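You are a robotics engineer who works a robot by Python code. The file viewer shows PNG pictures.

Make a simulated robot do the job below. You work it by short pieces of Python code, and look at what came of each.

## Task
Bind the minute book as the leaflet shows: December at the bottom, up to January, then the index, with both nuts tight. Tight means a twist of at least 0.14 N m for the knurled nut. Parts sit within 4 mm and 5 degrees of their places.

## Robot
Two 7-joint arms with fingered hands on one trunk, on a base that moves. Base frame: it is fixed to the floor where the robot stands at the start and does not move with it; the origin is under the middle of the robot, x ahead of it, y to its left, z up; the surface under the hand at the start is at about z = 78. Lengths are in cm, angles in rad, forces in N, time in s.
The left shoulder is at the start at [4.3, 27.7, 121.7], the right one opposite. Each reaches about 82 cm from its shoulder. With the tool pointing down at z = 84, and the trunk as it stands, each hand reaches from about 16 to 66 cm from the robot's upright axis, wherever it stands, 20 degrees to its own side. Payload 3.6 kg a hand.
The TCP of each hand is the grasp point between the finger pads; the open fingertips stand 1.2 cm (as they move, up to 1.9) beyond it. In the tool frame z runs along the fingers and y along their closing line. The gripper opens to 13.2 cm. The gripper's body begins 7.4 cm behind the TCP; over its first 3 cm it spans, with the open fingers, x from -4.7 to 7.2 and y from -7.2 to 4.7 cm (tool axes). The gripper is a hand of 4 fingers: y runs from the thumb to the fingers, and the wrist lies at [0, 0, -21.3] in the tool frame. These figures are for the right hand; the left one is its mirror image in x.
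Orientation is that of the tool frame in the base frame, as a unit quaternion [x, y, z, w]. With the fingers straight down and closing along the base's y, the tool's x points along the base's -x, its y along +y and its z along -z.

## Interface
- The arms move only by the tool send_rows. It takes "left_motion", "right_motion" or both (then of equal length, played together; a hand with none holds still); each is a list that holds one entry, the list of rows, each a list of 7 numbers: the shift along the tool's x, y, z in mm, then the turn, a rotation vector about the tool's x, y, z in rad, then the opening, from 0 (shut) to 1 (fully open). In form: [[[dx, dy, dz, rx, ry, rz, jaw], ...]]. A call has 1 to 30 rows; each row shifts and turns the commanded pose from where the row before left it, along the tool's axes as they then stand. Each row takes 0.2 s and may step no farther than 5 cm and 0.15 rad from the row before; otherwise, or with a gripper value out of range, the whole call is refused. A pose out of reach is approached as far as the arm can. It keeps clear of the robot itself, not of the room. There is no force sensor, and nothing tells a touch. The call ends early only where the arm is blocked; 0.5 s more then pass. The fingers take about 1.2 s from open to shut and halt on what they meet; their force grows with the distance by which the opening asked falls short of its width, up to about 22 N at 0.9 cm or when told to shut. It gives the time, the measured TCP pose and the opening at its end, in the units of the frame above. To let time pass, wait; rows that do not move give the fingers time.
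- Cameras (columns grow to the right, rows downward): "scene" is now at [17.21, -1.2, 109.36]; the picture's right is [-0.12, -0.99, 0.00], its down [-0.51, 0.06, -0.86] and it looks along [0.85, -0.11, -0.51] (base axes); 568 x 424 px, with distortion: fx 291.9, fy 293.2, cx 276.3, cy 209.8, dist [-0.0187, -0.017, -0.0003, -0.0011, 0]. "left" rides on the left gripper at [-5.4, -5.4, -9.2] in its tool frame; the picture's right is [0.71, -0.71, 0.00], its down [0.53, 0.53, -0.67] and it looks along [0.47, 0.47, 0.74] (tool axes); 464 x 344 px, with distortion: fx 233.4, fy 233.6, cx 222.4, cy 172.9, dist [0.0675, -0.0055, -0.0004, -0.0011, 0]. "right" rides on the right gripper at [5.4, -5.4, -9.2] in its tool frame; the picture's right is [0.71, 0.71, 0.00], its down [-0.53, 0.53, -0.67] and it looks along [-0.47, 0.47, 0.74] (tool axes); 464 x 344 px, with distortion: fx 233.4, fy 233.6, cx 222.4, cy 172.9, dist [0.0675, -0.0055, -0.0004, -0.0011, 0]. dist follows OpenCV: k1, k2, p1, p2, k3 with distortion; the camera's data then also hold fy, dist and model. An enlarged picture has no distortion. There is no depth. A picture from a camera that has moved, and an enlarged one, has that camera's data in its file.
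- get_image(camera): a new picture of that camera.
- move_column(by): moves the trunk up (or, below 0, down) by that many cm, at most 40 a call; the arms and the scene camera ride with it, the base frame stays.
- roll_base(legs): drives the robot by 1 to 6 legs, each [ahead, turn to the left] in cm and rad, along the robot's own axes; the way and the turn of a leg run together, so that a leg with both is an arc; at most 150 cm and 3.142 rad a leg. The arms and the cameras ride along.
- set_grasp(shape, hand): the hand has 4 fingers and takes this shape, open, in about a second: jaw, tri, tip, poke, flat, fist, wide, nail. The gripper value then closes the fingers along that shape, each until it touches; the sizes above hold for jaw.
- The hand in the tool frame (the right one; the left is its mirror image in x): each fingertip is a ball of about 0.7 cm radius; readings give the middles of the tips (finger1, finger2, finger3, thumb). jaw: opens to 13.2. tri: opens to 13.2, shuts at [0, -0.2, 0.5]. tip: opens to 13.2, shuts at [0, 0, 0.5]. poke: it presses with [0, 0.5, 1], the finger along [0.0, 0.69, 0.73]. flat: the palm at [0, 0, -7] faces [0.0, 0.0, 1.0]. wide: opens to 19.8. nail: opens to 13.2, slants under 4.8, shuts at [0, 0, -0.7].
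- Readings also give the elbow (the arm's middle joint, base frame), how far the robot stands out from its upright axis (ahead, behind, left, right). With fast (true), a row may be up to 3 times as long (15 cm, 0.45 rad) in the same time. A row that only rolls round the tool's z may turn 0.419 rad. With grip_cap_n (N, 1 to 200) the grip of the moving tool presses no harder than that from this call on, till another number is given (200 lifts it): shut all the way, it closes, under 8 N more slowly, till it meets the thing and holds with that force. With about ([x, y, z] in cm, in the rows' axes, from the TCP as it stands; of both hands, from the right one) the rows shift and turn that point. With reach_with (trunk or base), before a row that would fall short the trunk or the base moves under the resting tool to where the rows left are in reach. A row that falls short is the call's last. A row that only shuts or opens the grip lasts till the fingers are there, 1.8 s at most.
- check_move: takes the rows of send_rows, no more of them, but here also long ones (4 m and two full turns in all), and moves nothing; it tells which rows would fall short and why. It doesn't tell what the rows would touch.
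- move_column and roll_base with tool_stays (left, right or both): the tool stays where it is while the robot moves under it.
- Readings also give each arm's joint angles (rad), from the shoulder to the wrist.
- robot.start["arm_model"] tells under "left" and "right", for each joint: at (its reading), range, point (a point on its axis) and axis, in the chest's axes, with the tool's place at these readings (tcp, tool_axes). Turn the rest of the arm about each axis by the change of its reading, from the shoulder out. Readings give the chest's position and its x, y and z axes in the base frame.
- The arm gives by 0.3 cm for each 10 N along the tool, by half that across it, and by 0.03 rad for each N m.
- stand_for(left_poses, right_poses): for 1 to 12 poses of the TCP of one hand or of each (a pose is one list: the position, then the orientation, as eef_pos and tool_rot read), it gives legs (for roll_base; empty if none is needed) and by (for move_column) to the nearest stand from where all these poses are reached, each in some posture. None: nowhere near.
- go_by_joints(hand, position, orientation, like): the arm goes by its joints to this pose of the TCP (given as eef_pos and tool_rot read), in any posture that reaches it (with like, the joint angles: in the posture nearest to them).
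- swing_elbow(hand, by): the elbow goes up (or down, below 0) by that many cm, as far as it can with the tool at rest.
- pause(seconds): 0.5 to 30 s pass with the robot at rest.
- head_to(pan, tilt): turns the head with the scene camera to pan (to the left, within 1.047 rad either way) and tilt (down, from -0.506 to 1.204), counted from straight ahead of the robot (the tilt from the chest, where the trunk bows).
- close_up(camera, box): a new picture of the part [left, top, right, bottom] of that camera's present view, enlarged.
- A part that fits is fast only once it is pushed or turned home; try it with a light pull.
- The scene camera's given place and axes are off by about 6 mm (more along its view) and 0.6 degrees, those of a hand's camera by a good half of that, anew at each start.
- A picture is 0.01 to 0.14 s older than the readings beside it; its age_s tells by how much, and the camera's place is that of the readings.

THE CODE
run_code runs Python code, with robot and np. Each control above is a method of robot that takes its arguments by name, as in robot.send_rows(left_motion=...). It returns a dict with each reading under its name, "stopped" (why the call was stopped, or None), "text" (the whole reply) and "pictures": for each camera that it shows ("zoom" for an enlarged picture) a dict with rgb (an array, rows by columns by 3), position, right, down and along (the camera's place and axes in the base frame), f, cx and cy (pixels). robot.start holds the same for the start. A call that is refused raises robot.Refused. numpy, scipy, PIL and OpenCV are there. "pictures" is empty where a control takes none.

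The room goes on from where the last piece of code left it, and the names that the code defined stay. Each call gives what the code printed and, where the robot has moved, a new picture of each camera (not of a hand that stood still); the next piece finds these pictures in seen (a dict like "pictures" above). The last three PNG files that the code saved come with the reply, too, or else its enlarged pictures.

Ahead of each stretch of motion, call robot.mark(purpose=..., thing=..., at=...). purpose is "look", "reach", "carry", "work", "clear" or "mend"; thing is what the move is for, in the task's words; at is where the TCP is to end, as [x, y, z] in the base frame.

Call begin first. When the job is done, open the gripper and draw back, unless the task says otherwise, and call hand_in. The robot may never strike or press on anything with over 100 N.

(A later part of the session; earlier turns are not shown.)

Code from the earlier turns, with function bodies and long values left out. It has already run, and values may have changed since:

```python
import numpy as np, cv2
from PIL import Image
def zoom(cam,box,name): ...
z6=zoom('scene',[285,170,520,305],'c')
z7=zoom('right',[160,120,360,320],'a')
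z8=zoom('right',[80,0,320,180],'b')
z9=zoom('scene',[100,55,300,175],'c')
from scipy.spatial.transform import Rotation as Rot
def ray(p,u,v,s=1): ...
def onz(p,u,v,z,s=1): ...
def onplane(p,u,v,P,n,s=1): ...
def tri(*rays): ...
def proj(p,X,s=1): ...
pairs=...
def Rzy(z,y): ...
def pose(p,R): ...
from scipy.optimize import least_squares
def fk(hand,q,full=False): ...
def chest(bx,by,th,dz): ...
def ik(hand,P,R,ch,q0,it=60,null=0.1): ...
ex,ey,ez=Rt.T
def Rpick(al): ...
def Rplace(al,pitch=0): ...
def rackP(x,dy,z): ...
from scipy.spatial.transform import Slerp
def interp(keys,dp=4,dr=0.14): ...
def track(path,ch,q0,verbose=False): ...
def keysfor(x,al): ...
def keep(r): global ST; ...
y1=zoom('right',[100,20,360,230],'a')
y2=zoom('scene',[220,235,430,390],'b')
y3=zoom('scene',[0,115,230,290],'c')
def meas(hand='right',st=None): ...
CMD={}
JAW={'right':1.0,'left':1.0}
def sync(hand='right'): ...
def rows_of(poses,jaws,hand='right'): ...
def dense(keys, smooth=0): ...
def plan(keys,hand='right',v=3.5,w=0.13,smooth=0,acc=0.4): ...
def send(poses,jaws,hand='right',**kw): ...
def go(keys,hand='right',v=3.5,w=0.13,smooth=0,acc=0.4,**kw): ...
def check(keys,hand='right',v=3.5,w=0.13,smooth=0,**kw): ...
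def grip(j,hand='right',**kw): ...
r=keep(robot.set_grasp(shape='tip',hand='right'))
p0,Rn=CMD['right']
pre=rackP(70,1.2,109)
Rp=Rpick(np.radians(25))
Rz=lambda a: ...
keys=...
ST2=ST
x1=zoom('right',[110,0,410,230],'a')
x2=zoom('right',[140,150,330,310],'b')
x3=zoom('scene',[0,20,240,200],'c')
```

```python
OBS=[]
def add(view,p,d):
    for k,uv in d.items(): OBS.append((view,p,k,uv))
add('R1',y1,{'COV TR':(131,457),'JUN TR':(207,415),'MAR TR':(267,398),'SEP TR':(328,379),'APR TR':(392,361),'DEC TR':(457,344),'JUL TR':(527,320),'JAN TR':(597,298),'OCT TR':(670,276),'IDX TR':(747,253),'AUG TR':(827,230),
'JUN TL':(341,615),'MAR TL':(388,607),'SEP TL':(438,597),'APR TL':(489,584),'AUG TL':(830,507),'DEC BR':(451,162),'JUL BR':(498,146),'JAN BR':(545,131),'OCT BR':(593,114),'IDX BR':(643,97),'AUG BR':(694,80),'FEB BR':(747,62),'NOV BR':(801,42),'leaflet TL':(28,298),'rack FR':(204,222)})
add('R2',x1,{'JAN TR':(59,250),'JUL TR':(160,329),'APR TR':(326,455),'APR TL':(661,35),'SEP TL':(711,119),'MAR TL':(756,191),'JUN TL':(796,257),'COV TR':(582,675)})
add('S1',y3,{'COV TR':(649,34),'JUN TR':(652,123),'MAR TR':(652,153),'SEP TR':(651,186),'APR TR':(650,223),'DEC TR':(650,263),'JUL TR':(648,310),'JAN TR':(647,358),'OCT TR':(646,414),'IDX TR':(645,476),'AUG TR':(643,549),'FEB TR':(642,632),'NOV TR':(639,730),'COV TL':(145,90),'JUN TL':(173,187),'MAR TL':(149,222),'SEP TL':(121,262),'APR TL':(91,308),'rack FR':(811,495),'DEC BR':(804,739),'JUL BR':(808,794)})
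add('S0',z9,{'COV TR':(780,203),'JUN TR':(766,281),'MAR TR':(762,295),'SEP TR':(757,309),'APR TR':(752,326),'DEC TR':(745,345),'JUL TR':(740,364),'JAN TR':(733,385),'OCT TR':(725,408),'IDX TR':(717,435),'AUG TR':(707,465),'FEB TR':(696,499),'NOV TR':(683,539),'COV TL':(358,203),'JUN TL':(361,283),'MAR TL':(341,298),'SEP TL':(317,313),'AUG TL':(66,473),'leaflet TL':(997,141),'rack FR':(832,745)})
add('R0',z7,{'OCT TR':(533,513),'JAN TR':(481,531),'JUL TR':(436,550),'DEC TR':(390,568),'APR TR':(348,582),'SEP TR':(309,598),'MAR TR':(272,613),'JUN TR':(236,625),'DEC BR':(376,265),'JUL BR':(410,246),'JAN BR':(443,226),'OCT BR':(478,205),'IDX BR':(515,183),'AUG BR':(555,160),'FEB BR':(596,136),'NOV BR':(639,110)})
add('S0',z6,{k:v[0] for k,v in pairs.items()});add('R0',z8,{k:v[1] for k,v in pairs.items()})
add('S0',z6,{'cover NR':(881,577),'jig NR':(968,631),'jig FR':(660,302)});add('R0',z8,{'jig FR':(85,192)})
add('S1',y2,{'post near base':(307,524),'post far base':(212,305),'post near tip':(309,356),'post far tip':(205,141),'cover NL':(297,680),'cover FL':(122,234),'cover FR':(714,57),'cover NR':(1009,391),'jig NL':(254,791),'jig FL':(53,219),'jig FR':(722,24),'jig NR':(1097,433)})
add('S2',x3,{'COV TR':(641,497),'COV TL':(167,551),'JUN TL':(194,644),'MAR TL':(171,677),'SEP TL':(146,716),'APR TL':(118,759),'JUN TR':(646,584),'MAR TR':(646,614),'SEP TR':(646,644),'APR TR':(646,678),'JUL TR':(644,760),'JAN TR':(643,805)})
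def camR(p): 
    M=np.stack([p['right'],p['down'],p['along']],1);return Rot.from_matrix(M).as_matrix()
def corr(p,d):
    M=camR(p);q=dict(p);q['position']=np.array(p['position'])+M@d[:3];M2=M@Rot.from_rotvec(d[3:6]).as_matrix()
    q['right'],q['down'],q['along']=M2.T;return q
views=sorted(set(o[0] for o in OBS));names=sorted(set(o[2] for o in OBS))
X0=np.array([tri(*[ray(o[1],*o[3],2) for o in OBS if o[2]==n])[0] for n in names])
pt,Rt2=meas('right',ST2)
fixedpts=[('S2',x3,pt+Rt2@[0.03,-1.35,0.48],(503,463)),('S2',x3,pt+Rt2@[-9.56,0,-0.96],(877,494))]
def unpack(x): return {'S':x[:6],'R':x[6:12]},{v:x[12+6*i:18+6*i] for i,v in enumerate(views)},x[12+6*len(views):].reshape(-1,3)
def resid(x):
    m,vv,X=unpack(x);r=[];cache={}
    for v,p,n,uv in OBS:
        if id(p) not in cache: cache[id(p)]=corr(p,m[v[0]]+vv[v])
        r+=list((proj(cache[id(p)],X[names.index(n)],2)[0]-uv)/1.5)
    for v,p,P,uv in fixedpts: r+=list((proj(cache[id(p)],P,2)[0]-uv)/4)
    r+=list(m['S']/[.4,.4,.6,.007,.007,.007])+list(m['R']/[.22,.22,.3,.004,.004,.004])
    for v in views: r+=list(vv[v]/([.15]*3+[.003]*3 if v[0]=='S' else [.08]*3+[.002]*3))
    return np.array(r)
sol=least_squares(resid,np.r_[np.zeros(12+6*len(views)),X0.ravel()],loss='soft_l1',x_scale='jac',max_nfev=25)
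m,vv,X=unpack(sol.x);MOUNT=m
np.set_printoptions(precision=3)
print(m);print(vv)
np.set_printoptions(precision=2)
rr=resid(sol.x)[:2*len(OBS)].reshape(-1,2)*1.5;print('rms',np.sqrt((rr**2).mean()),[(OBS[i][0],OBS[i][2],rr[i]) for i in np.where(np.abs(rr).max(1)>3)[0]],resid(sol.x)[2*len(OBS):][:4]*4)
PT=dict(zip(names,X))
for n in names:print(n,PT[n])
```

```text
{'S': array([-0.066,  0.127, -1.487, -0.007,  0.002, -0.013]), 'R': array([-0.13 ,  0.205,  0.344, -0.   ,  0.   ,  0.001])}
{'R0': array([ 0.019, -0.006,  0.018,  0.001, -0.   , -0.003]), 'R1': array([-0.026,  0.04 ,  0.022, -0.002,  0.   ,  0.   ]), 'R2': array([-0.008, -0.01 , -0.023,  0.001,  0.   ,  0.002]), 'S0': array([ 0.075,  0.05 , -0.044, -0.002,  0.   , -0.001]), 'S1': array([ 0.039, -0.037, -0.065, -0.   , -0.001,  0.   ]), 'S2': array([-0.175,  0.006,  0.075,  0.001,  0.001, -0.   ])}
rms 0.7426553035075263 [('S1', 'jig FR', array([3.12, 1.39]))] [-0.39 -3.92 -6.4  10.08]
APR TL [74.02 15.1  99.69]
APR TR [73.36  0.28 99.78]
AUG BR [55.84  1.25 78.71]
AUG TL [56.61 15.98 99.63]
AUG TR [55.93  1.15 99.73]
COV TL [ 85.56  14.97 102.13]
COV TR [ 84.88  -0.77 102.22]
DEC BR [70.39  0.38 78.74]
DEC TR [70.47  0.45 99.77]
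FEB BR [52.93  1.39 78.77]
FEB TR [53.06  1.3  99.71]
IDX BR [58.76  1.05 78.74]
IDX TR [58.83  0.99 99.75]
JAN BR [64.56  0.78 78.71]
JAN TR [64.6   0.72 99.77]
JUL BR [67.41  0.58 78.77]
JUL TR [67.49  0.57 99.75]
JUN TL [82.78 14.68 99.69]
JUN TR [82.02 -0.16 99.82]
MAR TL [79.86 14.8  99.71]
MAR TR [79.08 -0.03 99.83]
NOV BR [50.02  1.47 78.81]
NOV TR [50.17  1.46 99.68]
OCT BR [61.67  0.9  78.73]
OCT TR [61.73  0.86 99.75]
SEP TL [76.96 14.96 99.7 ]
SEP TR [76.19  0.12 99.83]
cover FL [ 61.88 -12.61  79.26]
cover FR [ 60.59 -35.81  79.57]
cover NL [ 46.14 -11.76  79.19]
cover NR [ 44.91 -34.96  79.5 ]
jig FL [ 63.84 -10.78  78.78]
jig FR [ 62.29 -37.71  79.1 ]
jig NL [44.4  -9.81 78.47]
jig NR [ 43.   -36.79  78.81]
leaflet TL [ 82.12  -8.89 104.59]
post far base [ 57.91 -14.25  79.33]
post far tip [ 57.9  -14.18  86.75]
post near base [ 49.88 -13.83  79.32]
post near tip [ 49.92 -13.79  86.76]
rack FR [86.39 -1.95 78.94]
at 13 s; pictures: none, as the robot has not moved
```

```python
def resid2(x):
    r=list(resid(x));m,vv,X=unpack(x);g=lambda n:X[names.index(n)]
    for grp in (['cover NL','cover FL','cover FR','cover NR'],['jig NL','jig FL','jig FR','jig NR'],[n for n in names if n[-3:] in(' TR',' TL') and n[:3] not in('COV','lea')],['COV TL','COV TR'],['post near tip','post far tip']):
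        z=np.array([g(n)[2] for n in grp]);r+=list((z-z.mean())/0.015)
    for a in('near','far'): r+=list((g(f'post {a} tip')-g(f'post {a} base'))[:2]/0.02)
    return np.array(r)
sol=least_squares(resid2,sol.x,loss='soft_l1',f_scale=2,x_scale='jac',max_nfev=25)
m,vv,X=unpack(sol.x);MOUNT=m
np.set_printoptions(precision=3)
print(m);print(vv)
np.set_printoptions(precision=2)
rr=resid(sol.x)[:2*len(OBS)].reshape(-1,2)*1.5;print('rms',np.sqrt((rr**2).mean()),[(OBS[i][0],OBS[i][2],rr[i]) for i in np.where(np.abs(rr).max(1)>3)[0]],resid(sol.x)[2*len(OBS):][:4]*4)
PT=dict(zip(names,X))
for n in names:print(n,PT[n])
def C(p,cam): return corr(p,MOUNT[cam])
print('bar',[onz(C(x2,'R'),*uv,78.5,2) for uv in [(384,328),(410,346),(443,286)]],onz(C(y3,'S'),815,400,78.5,2))
print('nut2',onz(C(y1,'R'),158,342,79,2),'label',onz(C(x2,'R'),345,410,78.5,2),'nut1',onz(C(y2,'S'),996,113,79.3,2))
print('foot',onz(C(x2,'R'),333,175,78.3,2))
# finger joints in tool frame
pt,Rt2=meas('right',ST2)
for n,uv in {'f2 distal joint':(617,181),'f2 mid joint':(735,417)}.items():
    P=onplane(C(x2,'R'),*uv,pt+Rt2[:,0]*0.8,Rt2[:,0],2);print(n,Rt2.T@(P-pt))
for n,uv in {'th distal joint':(266,402),'th mid joint':(106,421)}.items():
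    P=onplane(C(x1,'R'),*uv,pt+Rt2[:,0]*0.8,Rt2[:,0],2);print(n,Rt2.T@(P-pt))
```

```text
{'S': array([-0.012,  0.105, -1.57 , -0.011, -0.001, -0.008]), 'R': array([-0.125,  0.149,  0.284, -0.001,  0.001,  0.003])}
{'R0': array([ 0.045,  0.005,  0.04 ,  0.001,  0.   , -0.002]), 'R1': array([-0.054,  0.032,  0.002, -0.004, -0.   ,  0.001]), 'R2': array([-0.008, -0.018, -0.023,  0.001,  0.   ,  0.002]), 'S0': array([ 0.059,  0.017, -0.125, -0.002, -0.001, -0.   ]), 'S1': array([ 0.076, -0.031, -0.041, -0.001, -0.001, -0.   ]), 'S2': array([-0.149,  0.028,  0.101,  0.001,  0.001, -0.001])}
rms 0.8124342078341102 [] [ 0.1  -4.96 -6.44  6.9 ]
APR TL [74.03 15.21 99.72]
APR TR [73.37  0.35 99.72]
AUG BR [55.76  1.42 78.62]
AUG TL [56.58 16.1  99.72]
AUG TR [55.87  1.23 99.72]
COV TL [ 85.74  15.1  102.11]
COV TR [ 85.    -0.71 102.11]
DEC BR [70.39  0.58 78.56]
DEC TR [70.46  0.53 99.72]
FEB BR [52.84  1.56 78.69]
FEB TR [52.98  1.37 99.72]
IDX BR [58.69  1.21 78.64]
IDX TR [58.78  1.07 99.72]
JAN BR [64.51  0.94 78.59]
JAN TR [64.58  0.79 99.72]
JUL BR [67.4   0.79 78.61]
JUL TR [67.47  0.65 99.72]
JUN TL [82.8  14.78 99.72]
JUN TR [82.09 -0.09 99.72]
MAR TL [79.9  14.92 99.72]
MAR TR [79.14  0.06 99.72]
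NOV BR [49.92  1.64 78.73]
NOV TR [50.05  1.53 99.72]
OCT BR [61.61  1.06 78.61]
OCT TR [61.7   0.94 99.72]
SEP TL [76.98 15.07 99.72]
SEP TR [76.24  0.2  99.72]
cover FL [ 61.84 -12.43  79.04]
cover FR [ 60.67 -35.82  79.04]
cover NL [ 46.03 -11.58  79.04]
cover NR [ 44.87 -34.95  79.04]
jig FL [ 63.91 -10.6   78.44]
jig FR [ 62.47 -37.77  78.44]
jig NL [44.24 -9.6  78.44]
jig NR [ 42.9  -36.71  78.44]
leaflet TL [ 82.22  -8.87 104.42]
post far base [ 57.84 -14.07  79.12]
post far tip [ 57.84 -14.07  86.59]
post near base [ 49.83 -13.66  79.08]
post near tip [ 49.84 -13.66  86.59]
rack FR [86.51 -1.74 78.68]
bar [array([ 93.57, -14.57,  78.5 ]), array([ 95.52, -14.81,  78.5 ]), array([ 94.81, -11.17,  78.5 ])] [95.52 -3.06 78.5 ]
nut2 [93.98  4.09 79.  ] label [ 94.82 -19.5   78.5 ] nut1 [ 53.83 -43.13  79.3 ]
foot [86.18 -9.09 78.3 ]
f2 distal joint [ 0.8   2.41 -1.29]
f2 mid joint [ 0.8   3.78 -3.66]
th distal joint [ 0.8  -2.45 -1.56]
th mid joint [ 0.8  -4.12 -3.71]
at 13 s; pictures: none, as the robot has not moved
```

```python
w1=zoom('scene',[140,55,235,126],'a')
w2=zoom('right',[150,100,290,205],'b')
w3=zoom('right',[80,0,220,105],'c')
```

```text
at 13 s; pictures: a.png, b.png, c.png
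```

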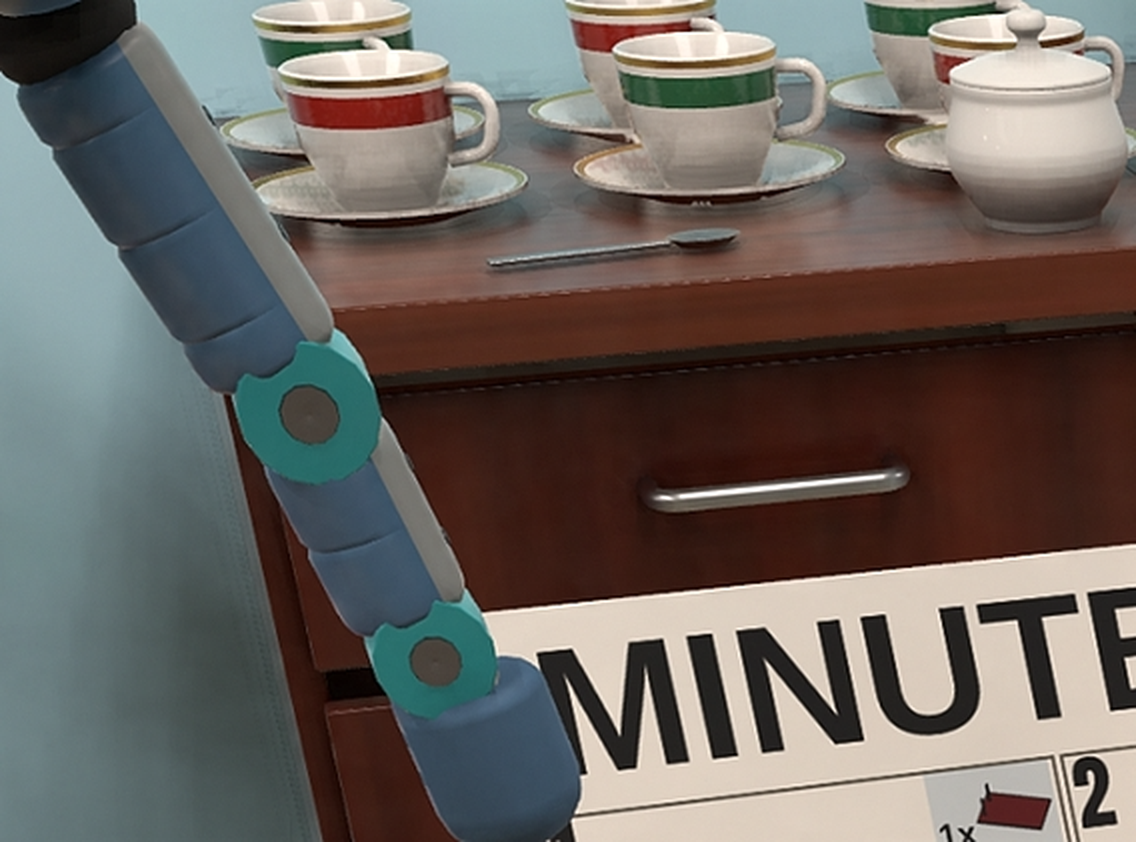

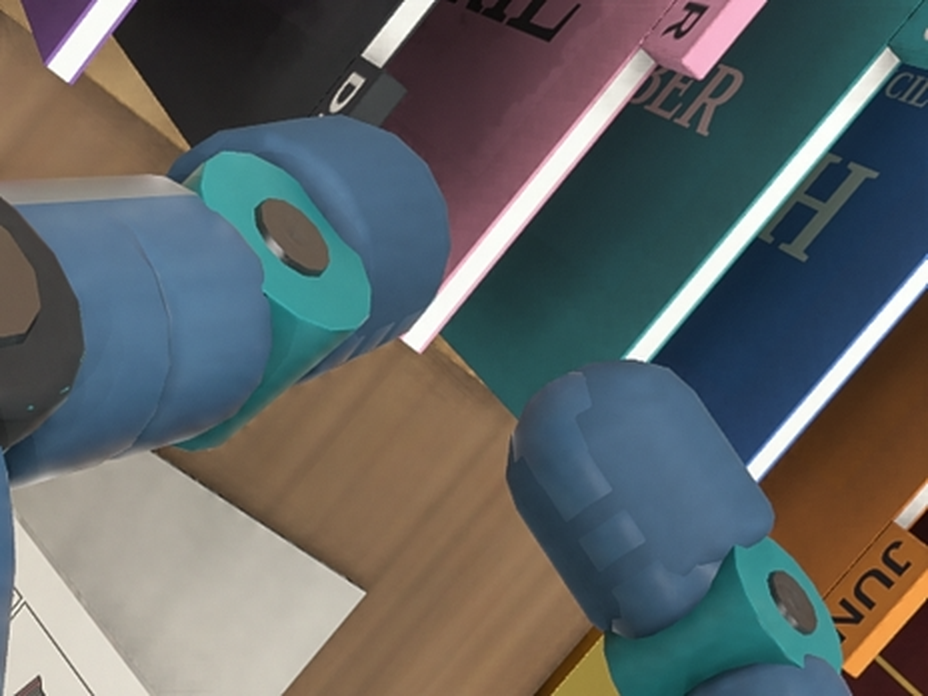

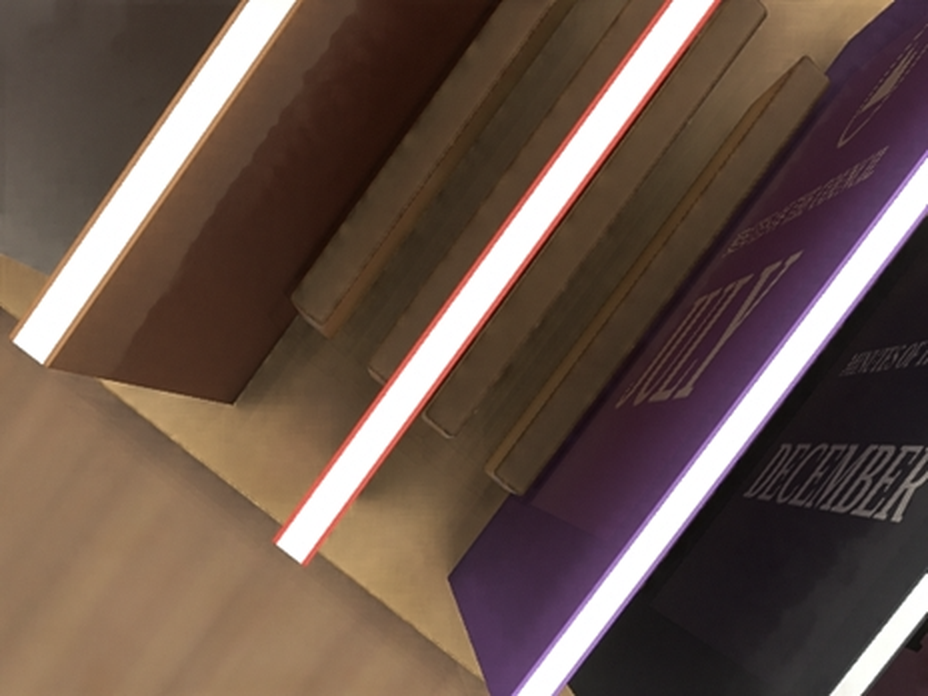

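```python
cS=lambda p:corr(p,MOUNT['S']+vv['S2']);cR=lambda p:corr(p,MOUNT['R'])
for n,uv,y in [('mid j',(309,415),-0.8),('dist j',(436,662),-0.75),('teal outer',(497,660),-0.4),('tip outer shoulder',(545,668),0),('tip outer',(580,790),0),('inner',(398,720),0),('inner2',(440,820),0),('mid outer',(382,400),-.4)]:
    P=onplane(cS(w1),*uv,pt+Rt2[:,1]*y,Rt2[:,1],2);print(n,Rt2.T@(P-pt))
for n,uv in [('th dist',(292,237)),('f2 dist',(793,602))]:
    print(n,[Rt2.T@(onplane(cR(w2),*uv,pt+Rt2[:,0]*x,Rt2[:,0],2)-pt) for x in (0.7,0.8,0.9)])
im=cv2.resize(w2['rgb'],None,fx=2,fy=2,interpolation=cv2.INTER_CUBIC).copy()
def ball(im,p,c,r,col):
    d=c-p['position'];d/=np.linalg.norm(d);a=np.cross(d,[0,0,1]);a/=np.linalg.norm(a);b=np.cross(d,a)
    t=np.linspace(0,2*np.pi,40);uv=proj(p,c+r*(np.outer(np.cos(t),a)+np.outer(np.sin(t),b)),2)
    cv2.polylines(im,[uv.round().astype(np.int32)],True,col,1)
for c in ([0.01,1.32,0.44],[0.03,-1.35,0.48]):
    ball(im,cR(w2),pt+Rt2@c,0.7,(255,255,0))
    ball(im,cR(w2),pt+Rt2@(np.array(c)+[0,0,-1]),0.7,(255,0,0))
Image.fromarray(im).save('a.png')
print('leaf thickness',np.linalg.norm(onz(cR(w3),274,543,99.72,2)-onz(cR(w3),304,567,99.72,2)))
print('slot',[onz(cR(w3),*uv,82.7,2) for uv in [(290,298),(325,327),(368,368),(420,413),(453,434),(484,468),(517,494)]])
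```

```text
mid j [-6.61 -0.8  -4.61]
dist j [-8.5  -0.75 -2.47]
teal outer [-9.18 -0.4  -2.62]
tip outer shoulder [-9.79  0.   -2.61]
tip outer [-10.55  -0.    -1.36]
inner [-8.39 -0.   -1.51]
inner2 [-9.12  0.   -0.52]
mid outer [-7.33 -0.4  -4.94]
th dist [array([ 0.7 , -2.36, -1.42]), array([ 0.8 , -2.42, -1.6 ]), array([ 0.9 , -2.49, -1.77])]
f2 dist [array([ 0.7 ,  2.62, -1.08]), array([ 0.8 ,  2.44, -1.26]), array([ 0.9 ,  2.26, -1.45])]
leaf thickness 0.37170883675867394
slot [array([62.  ,  3.38, 82.7 ]), array([62.75,  3.36, 82.7 ]), array([63.75,  3.24, 82.7 ]), array([64.95,  3.17, 82.7 ]), array([65.66,  3.24, 82.7 ]), array([66.49,  3.08, 82.7 ]), array([67.28,  3.08, 82.7 ])]
at 13 s; pictures: a.png
```

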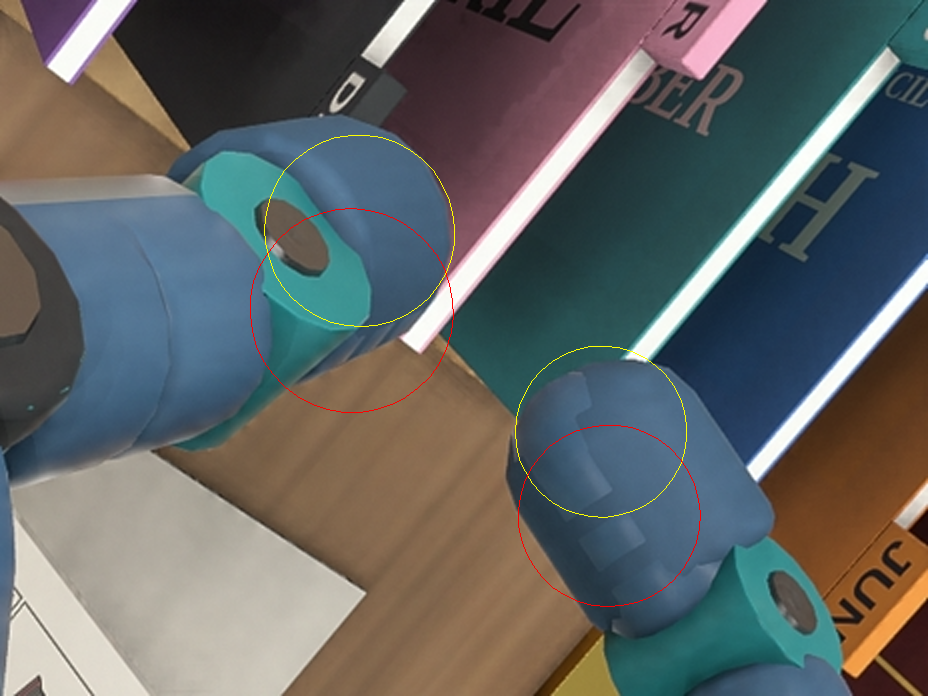

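```python
a=np.array([PT[n+' TL']-PT[n+' TR'] for n in('JUN','MAR','SEP','APR','AUG')]).mean(0);print(np.arctan2(-a[0],a[1]))
a=PT['JUN TR']-PT['NOV TR'];print(np.arctan2(a[1],a[0]));a=PT['post far tip']-PT['post near tip'];print(np.arctan2(a[1],a[0]))
TH=-0.050;Rt=Rz(TH);ex,ey,ez=Rt.T
PT['MAY TR']=PT['NOV TR']-ex*2.91
R45=Rz(np.pi/4)
def Rpick(al): return Rzy(-ez*np.cos(al)+ey*np.sin(al),ex)@R45
def pickpose(name,al=28,dy=2.0,depth=1.1):
    R=Rpick(np.radians(al));ballc=PT[name+' TR']+ey*dy-ez*depth
    return ballc-R[:,2]*0.47,R
g,Rg=pickpose('DEC')
robot.mark(purpose='reach',thing='December leaf',at=[float(a) for a in g])
r=keep(robot.set_grasp(shape='jaw',hand='right'));JAW['right']=1.0
go([(CMD['right'][0]+[0,-0.3,-1.5],Rot.from_rotvec(CMD['right'][1][:,2]*0.55).as_matrix()@CMD['right'][1],0.2),(g-Rg[:,2]*4.2,Rg,1.7/13.2)],smooth=2)
print(ST['right_fingertips'],ST['right_joint angles'])
```

```text
-0.04798384584527198
-0.05041066709262868
-0.05073098438174827
t 15.8 rows 8 pos [ 70.34   0.13 103.04] err [-0.11 -0.2   0.3 ] rot err deg [-0.24 -0.07 -0.02] w 2.88 stopped None
[[1.74, -0.05, 0.61], [-0.04, 1.87, 0.58], [-1.81, -0.01, 0.68], [-0.02, -2.47, 0.52]] [0.963, 0.92, -0.958, 1.611, -1.693, 1.112, -1.126]
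at 16 s; pictures: scene, right
```

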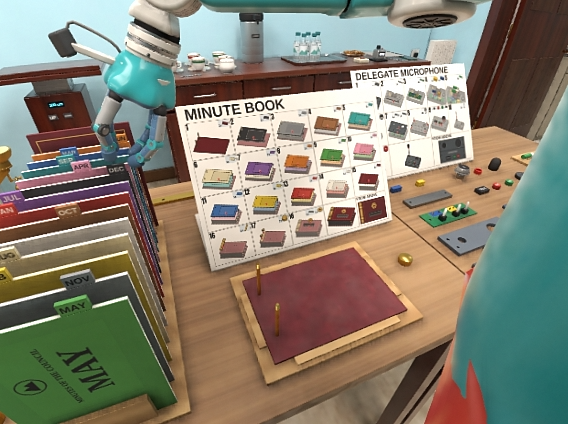

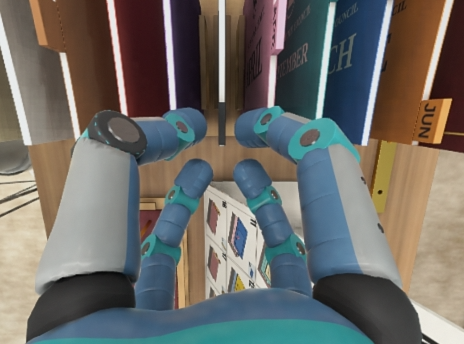

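```python
r=robot.get_image(camera='right');print(r['text'])
v1=zoom('right',[150,70,300,215],'a')
v2=zoom('scene',[70,100,200,200],'b')
p=C(v1,'R');print(proj(p,[PT['DEC TR'],PT['DEC TR']+ey*5],2))
pt,Rt2=meas();print(proj(p,[pt,pt+Rt2[:,2]*4],2))
```

```text
taken
[[463.04 353.15]
 [463.15 -58.88]]
[[456.72 432.05]
 [455.5  239.41]]
at 16 s; pictures: a.png, b.png
```

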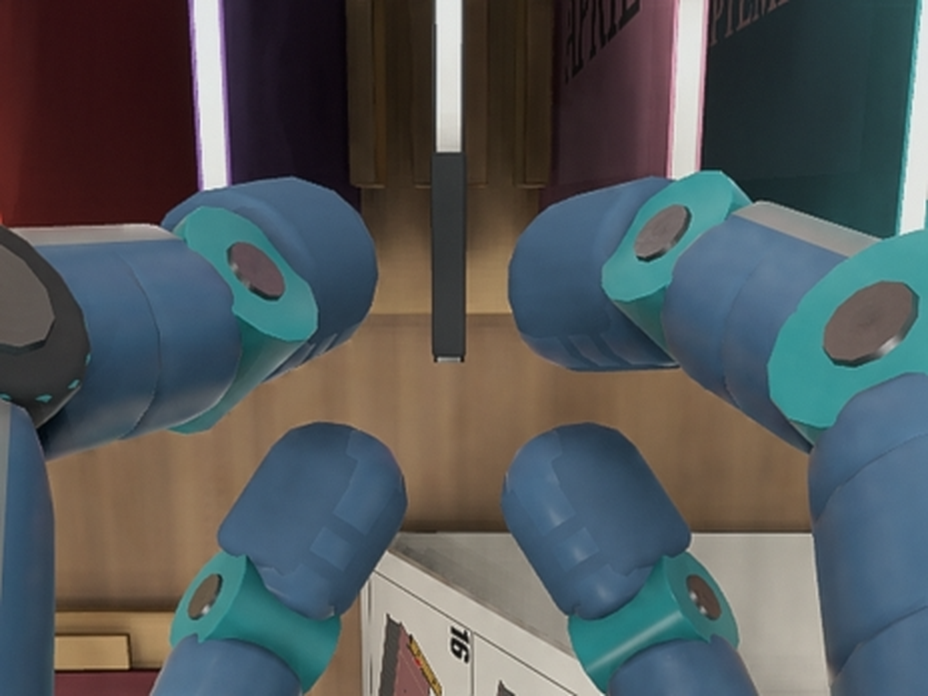

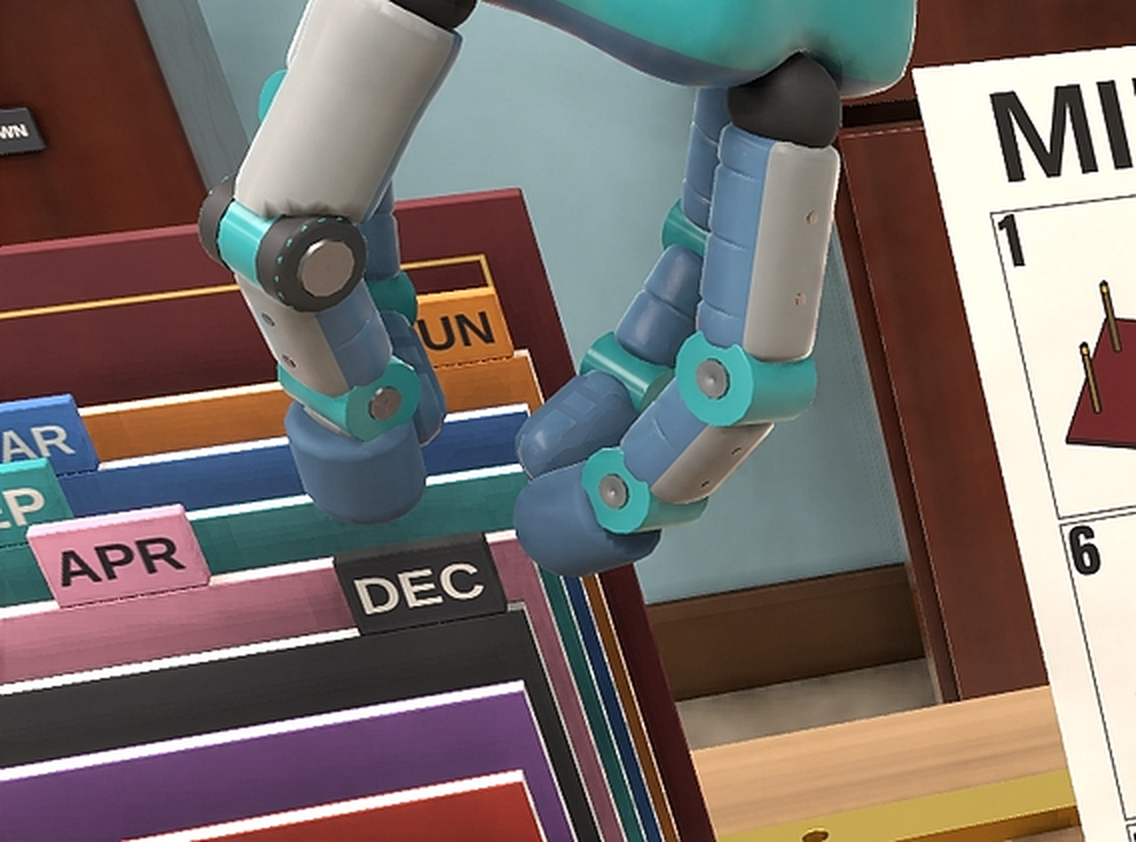

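```python
go([(g,Rg,1.7/13.2)],v=1.5)
print(ST['right_fingertips'])
v0=zoom('right',[150,70,300,215],'a')
grip(0.0)
print(ST['right_fingertips'])
v1=zoom('right',[150,70,300,215],'b')
v2=zoom('scene',[70,100,200,200],'c')
```

```text
t 17.4 rows 5 pos [70.34  2.03 99.14] err [-0.21 -0.27  0.11] rot err deg [-0.28  0.03  0.  ] w 1.69 stopped None
[[1.55, -0.04, 0.44], [0.04, 1.61, 0.51], [-1.55, 0.02, 0.52], [0.03, -1.57, 0.45]]
t 18.9 rows 1 pos [70.36  2.01 99.17] err [-0.19 -0.29  0.14] rot err deg [-0.24 -0.07 -0.02] w 0.66 stopped None
[[0.84, 0.0, 0.48], [0.0, 0.96, 0.41], [-0.73, -0.03, 0.37], [-0.08, -0.72, 0.41]]
at 19 s; pictures: scene, right, a.png, b.png, c.png
```

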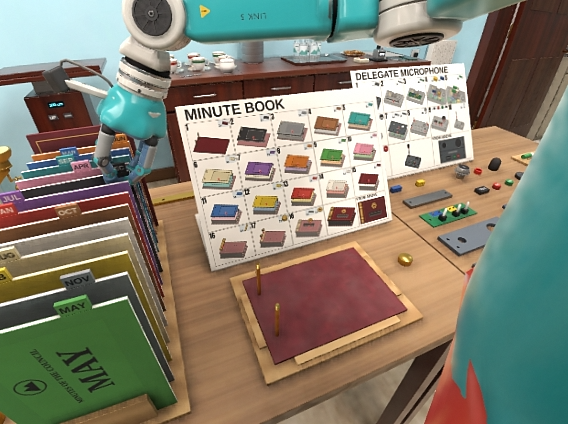

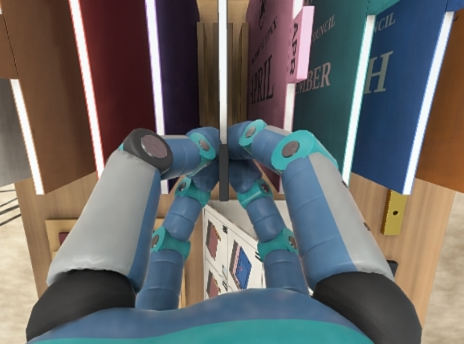

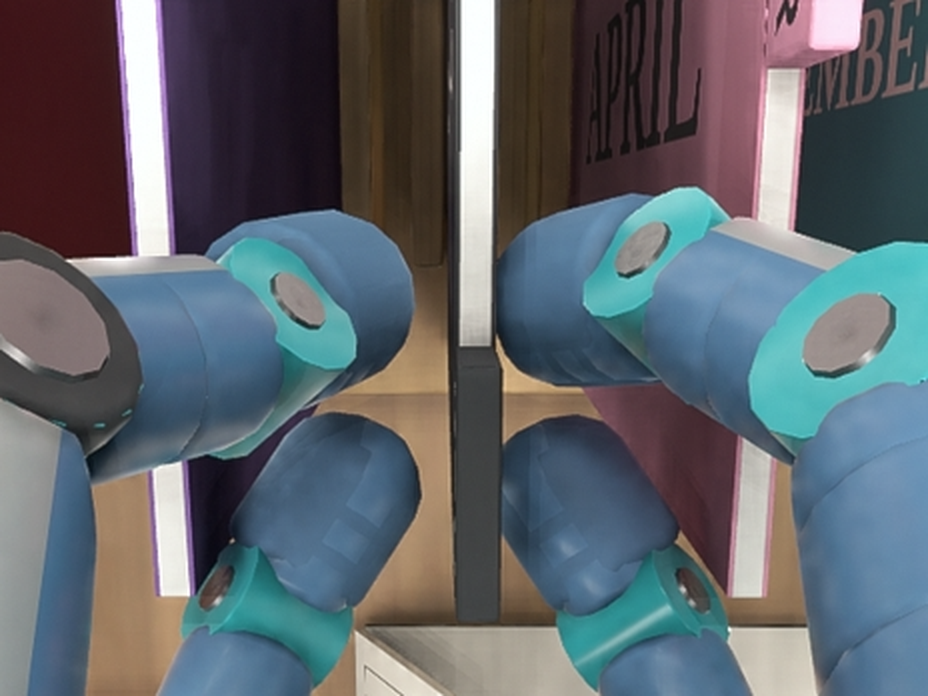

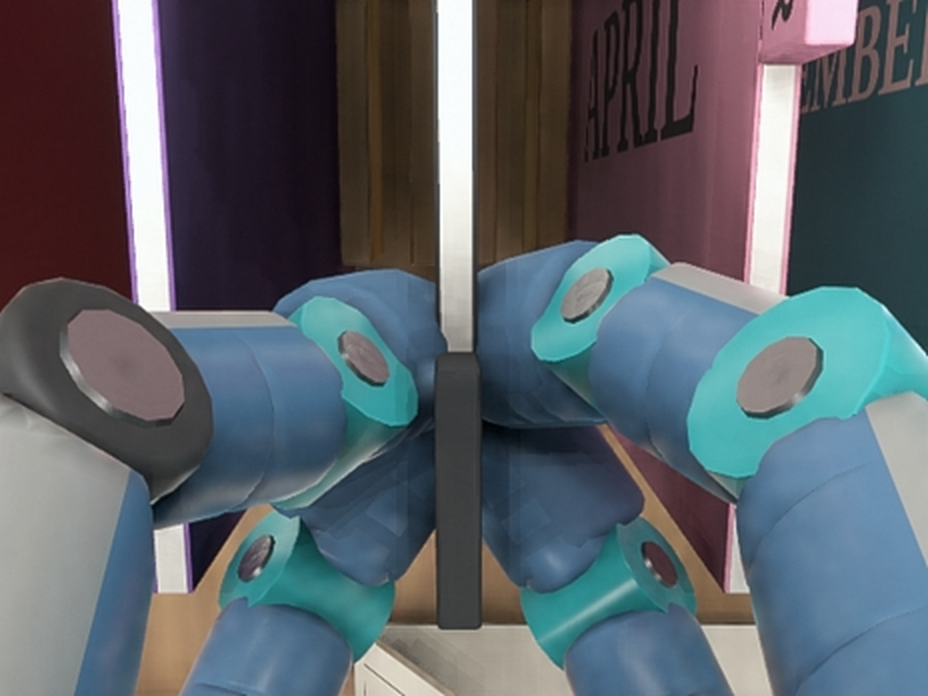

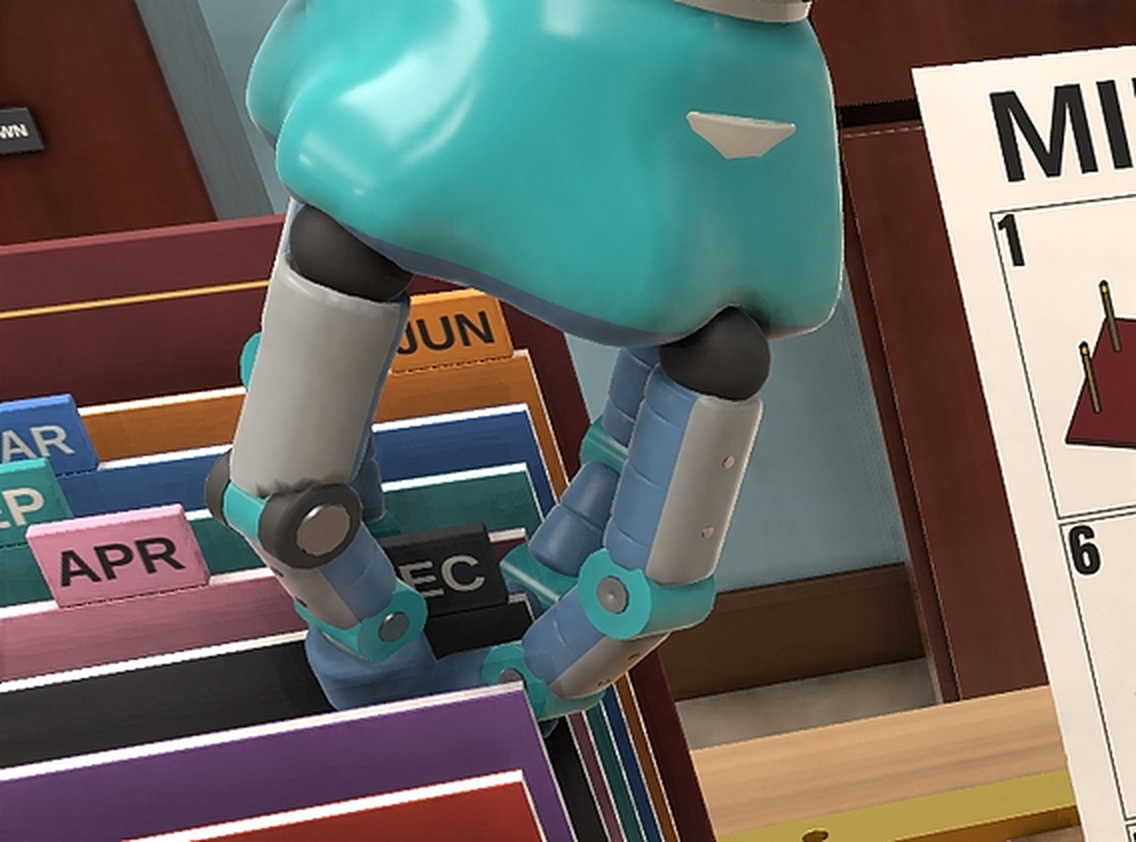

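```python
def nudge(k=0.5,hand='right'):
    p,R=meas(hand);c,Rc=CMD[hand]
    CMD[hand]=(c+k*(p-c),Rot.from_rotvec(k*Rot.from_matrix(R@Rc.T).as_rotvec()).as_matrix()@Rc)
nudge(0.85)
LR=np.stack([ez,ey,-ex],1)   # leaf axes in rack
LP=np.stack([-ey,ex,ez],1)   # leaf axes in the book
POST=(PT['post near tip']+PT['post far tip'])/2
def inhand(name,LW=21.0,LH=14.8):
    o=PT[name+' TR']+ey*LH/2-ez*LW;p,R=CMD['right']
    return R.T@(o-p),R.T@LR
def tcp_for(o,L,IH):
    R=L@IH[1].T;return o-R@IH[0],R
def leafpose(pitch,dz,HU=1.5,d=np.zeros(3)):
    L=Rot.from_rotvec(-ex*pitch).as_matrix()@LP
    return POST+ez*dz+d-L[:,0]*HU,L
def carry_keys(IH,hov,x,phi=35):
    g,Rg=CMD['right']
    R2=Rot.from_rotvec(ex*np.radians(phi)).as_matrix()@Rg
    k1=(g+ez*6.5,Rg);k2=(g+ez*22-ey*5,R2)
    R3=Slerp([0,1],Rot.from_matrix([R2,hov[1]]))(0.75).as_matrix()
    k3=(np.array([55,-25,112.]),R3)
    return [k1,k2,k3,hov]
GONE=set()
def clearance(poses,IH,name,LW=21,LH=14.8):
    uu,vv_=np.meshgrid(np.linspace(0,LW,12),np.linspace(-LH/2,LH/2,9));pl=np.stack([uu.ravel(),vv_.ravel(),0*uu.ravel()],1)
    hp=np.array([[0,0,-4],[0,0,-9],[0,0,-14],[0,0,-21],[5.4,-5.4,-10.5]]);hr=np.array([4,5.5,5,5,2.5])
    out={}
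    def upd(k,d,i):
        if k not in out or d<out[k][0]:out[k]=(round(float(d),1),i)
    def boxd(P,c,A,h):
        q=np.abs((P-c)@A)-h;return np.linalg.norm(np.maximum(q,0),axis=1)+np.minimum(q.max(1),0)
    lb=np.array([68.0,-8.2,78.]);lt=PT['leaflet TL'];lu=lt-lb;lu-=ey*(lu@ey);ll=np.linalg.norm(lu);lu/=ll
    for i,(p,R) in enumerate(poses):
        P=p+(IH[0]+pl@IH[1].T)@R.T;H=p+hp@R.T
        for n in ['MAY','NOV','FEB','AUG','IDX','OCT','JAN','JUL','DEC','APR','SEP','MAR','JUN','COV']:
            if n==name or n in GONE:continue
            upd('leaves',boxd(P,PT[n+' TR']+ey*7.4-ez*10,Rt,np.array([.2,7.4,11.3 if n!='COV' else 10])).min(),i)
        upd('rack',boxd(P,PT['OCT TR']+ex*4.4+ey*7.4-ez*19,Rt,np.array([20,5,2])).min() if i>3 else 9,i)
        cl=lb+lu*ll/2-ey*21;A=np.stack([lu,ey,np.cross(lu,ey)],1)
        upd('leaflet',boxd(P,cl,A,np.array([ll/2,21,.3])).min(),i);upd('hand-leaflet',(boxd(H,cl,A,np.array([ll/2,21,.3]))-hr).min(),i)
        upd('posts',boxd(P,POST-ez*4,Rt,np.array([4.3,.3,4])).min(),i)
        upd('ymax',-P[:,1].max(),i);upd('xmin',P[:,0].min(),i)
    return out
IH=inhand('DEC');hov=tcp_for(*leafpose(0,5),IH);print(hov[0])
keys=carry_keys(IH,hov,70)
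po,ja=plan(keys,v=3.5,w=0.13,smooth=4);print(len(po),clearance(po,IH,'DEC'))
check(keys,smooth=4)
```

```text
[ 47.02 -32.48  91.74]
25 {'leaves': (2.2, 7), 'rack': (9.0, 0), 'leaflet': (8.8, 0), 'hand-leaflet': (8.5, 0), 'posts': (5.0, 24), 'ymax': (-19.3, 6), 'xmin': (45.5, 24)}
25 every row is in reach
right fingertips at the last pose, as now bent (base frame): [[47.9, -32.1, 91.2], [46.8, -31.6, 91.1], [46.9, -31.6, 92.3], [47.8, -32.2, 92.2]]
at 19 s; pictures: scene
```

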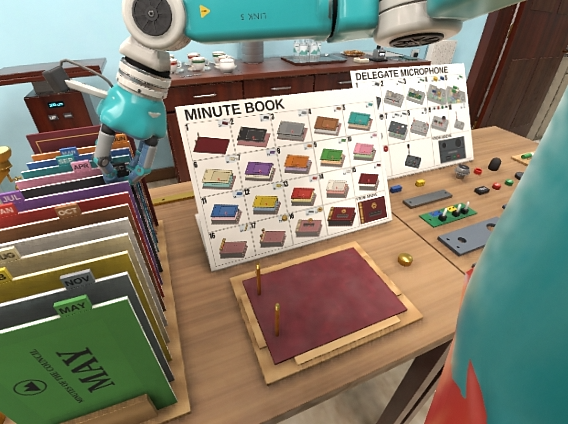

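```python
robot.mark(purpose='carry',thing='December leaf',at=[47,-32.5,84])
go(keys[:2],v=3.0,smooth=3)
print(ST['right_fingertips'])
```

```text
t 21.3 rows 10 pos [ 70.13  -2.75 121.  ] err [-0.01  0.19 -0.15] rot err deg [-0.17 -0.02  0.13] w 0.65 stopped None
[[0.81, 0.02, 0.41], [0.0, 0.96, 0.41], [-0.73, -0.03, 0.37], [-0.08, -0.72, 0.41]]
at 21 s; pictures: scene, right
```

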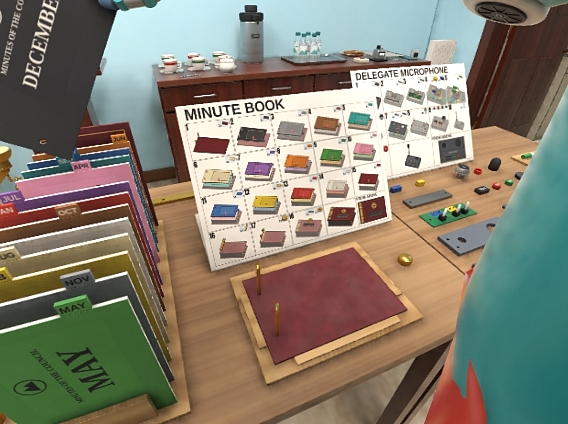

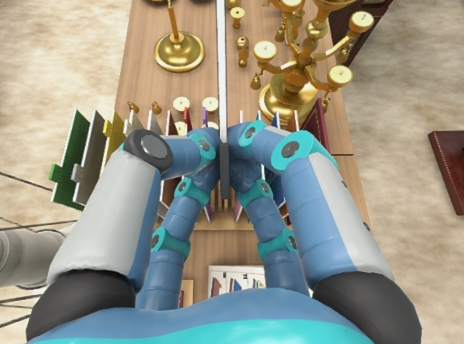

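```python
def leaf_now(IH):
    p,R=meas();return p+R@IH[0],R@IH[1]
def overlay(p,lines,name,s=2):
    im=cv2.resize(p['rgb'],None,fx=s,fy=s,interpolation=cv2.INTER_CUBIC).copy()
    for P,col in lines:
        uv=proj(p,P,s)
        cv2.polylines(im,[(uv*16).round().astype(np.int32)],False,col,1,cv2.LINE_AA,4)
    Image.fromarray(im).save(name+'.png')
def circ(c,a,b,r,n=24):
    t=np.linspace(0,2*np.pi,n);return c+r*(np.outer(np.cos(t),a)+np.outer(np.sin(t),b))
def leaflines(o,L,LW=21,LH=14.8,HU=1.5,HR=0.4,t=0.185,col=(0,255,0)):
    f=lambda u,v:o+L@[u,v,t]
    return [(np.array([f(0,-LH/2),f(LW,-LH/2),f(LW,LH/2),f(0,LH/2),f(0,-LH/2)]),col)]+[(circ(f(HU,v),L[:,0],L[:,1],HR),col) for v in(-4,4)]
p=robot.close_up(camera='scene',box=[0,0,240,180])['pictures']['zoom']
overlay(C(p,'S'),leaflines(*leaf_now(IH)),'a')
```

```text
at 21 s; pictures: a.png
```

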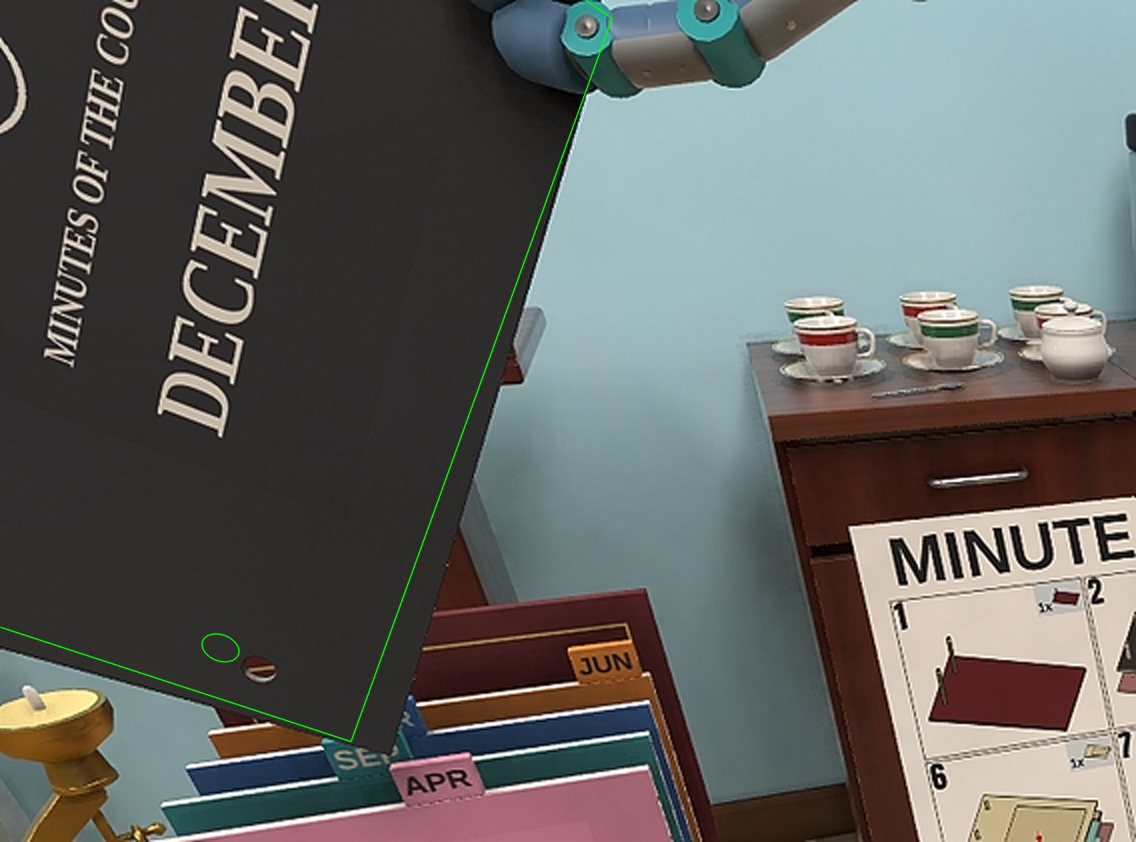

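```python
go(keys[2:],v=3.0,w=0.12,smooth=4)
print(ST['right_fingertips'],ST['right_joint angles'],ST['right_elbow'])
```

```text
t 26.7 rows 21 pos [ 47.17 -32.16  91.95] err [0.15 0.32 0.21] rot err deg [-0.01  0.16  0.36] w 0.62 stopped None
[[0.79, 0.0, 0.48], [0.0, 0.96, 0.41], [-0.73, -0.03, 0.37], [-0.08, -0.72, 0.41]] [-0.764, 0.576, 0.106, 1.597, -0.468, 1.114, -1.506] [14.31, -49.86, 111.21]
at 27 s; pictures: scene, right
```

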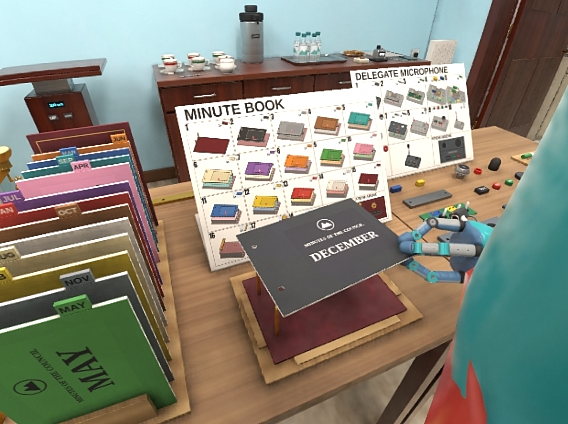

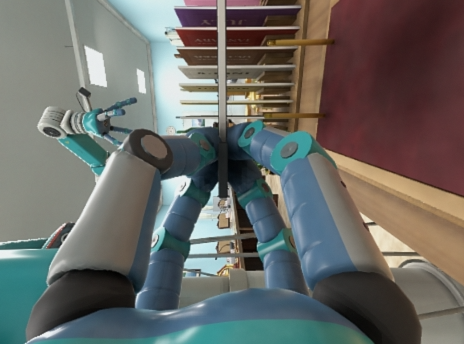

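```python
u1=zoom('scene',[215,185,435,390],'a')
u2=zoom('scene',[225,222,320,342],'b')
u3=zoom('right',[180,0,360,140],'c')
```

```text
at 27 s; pictures: a.png, b.png, c.png
```

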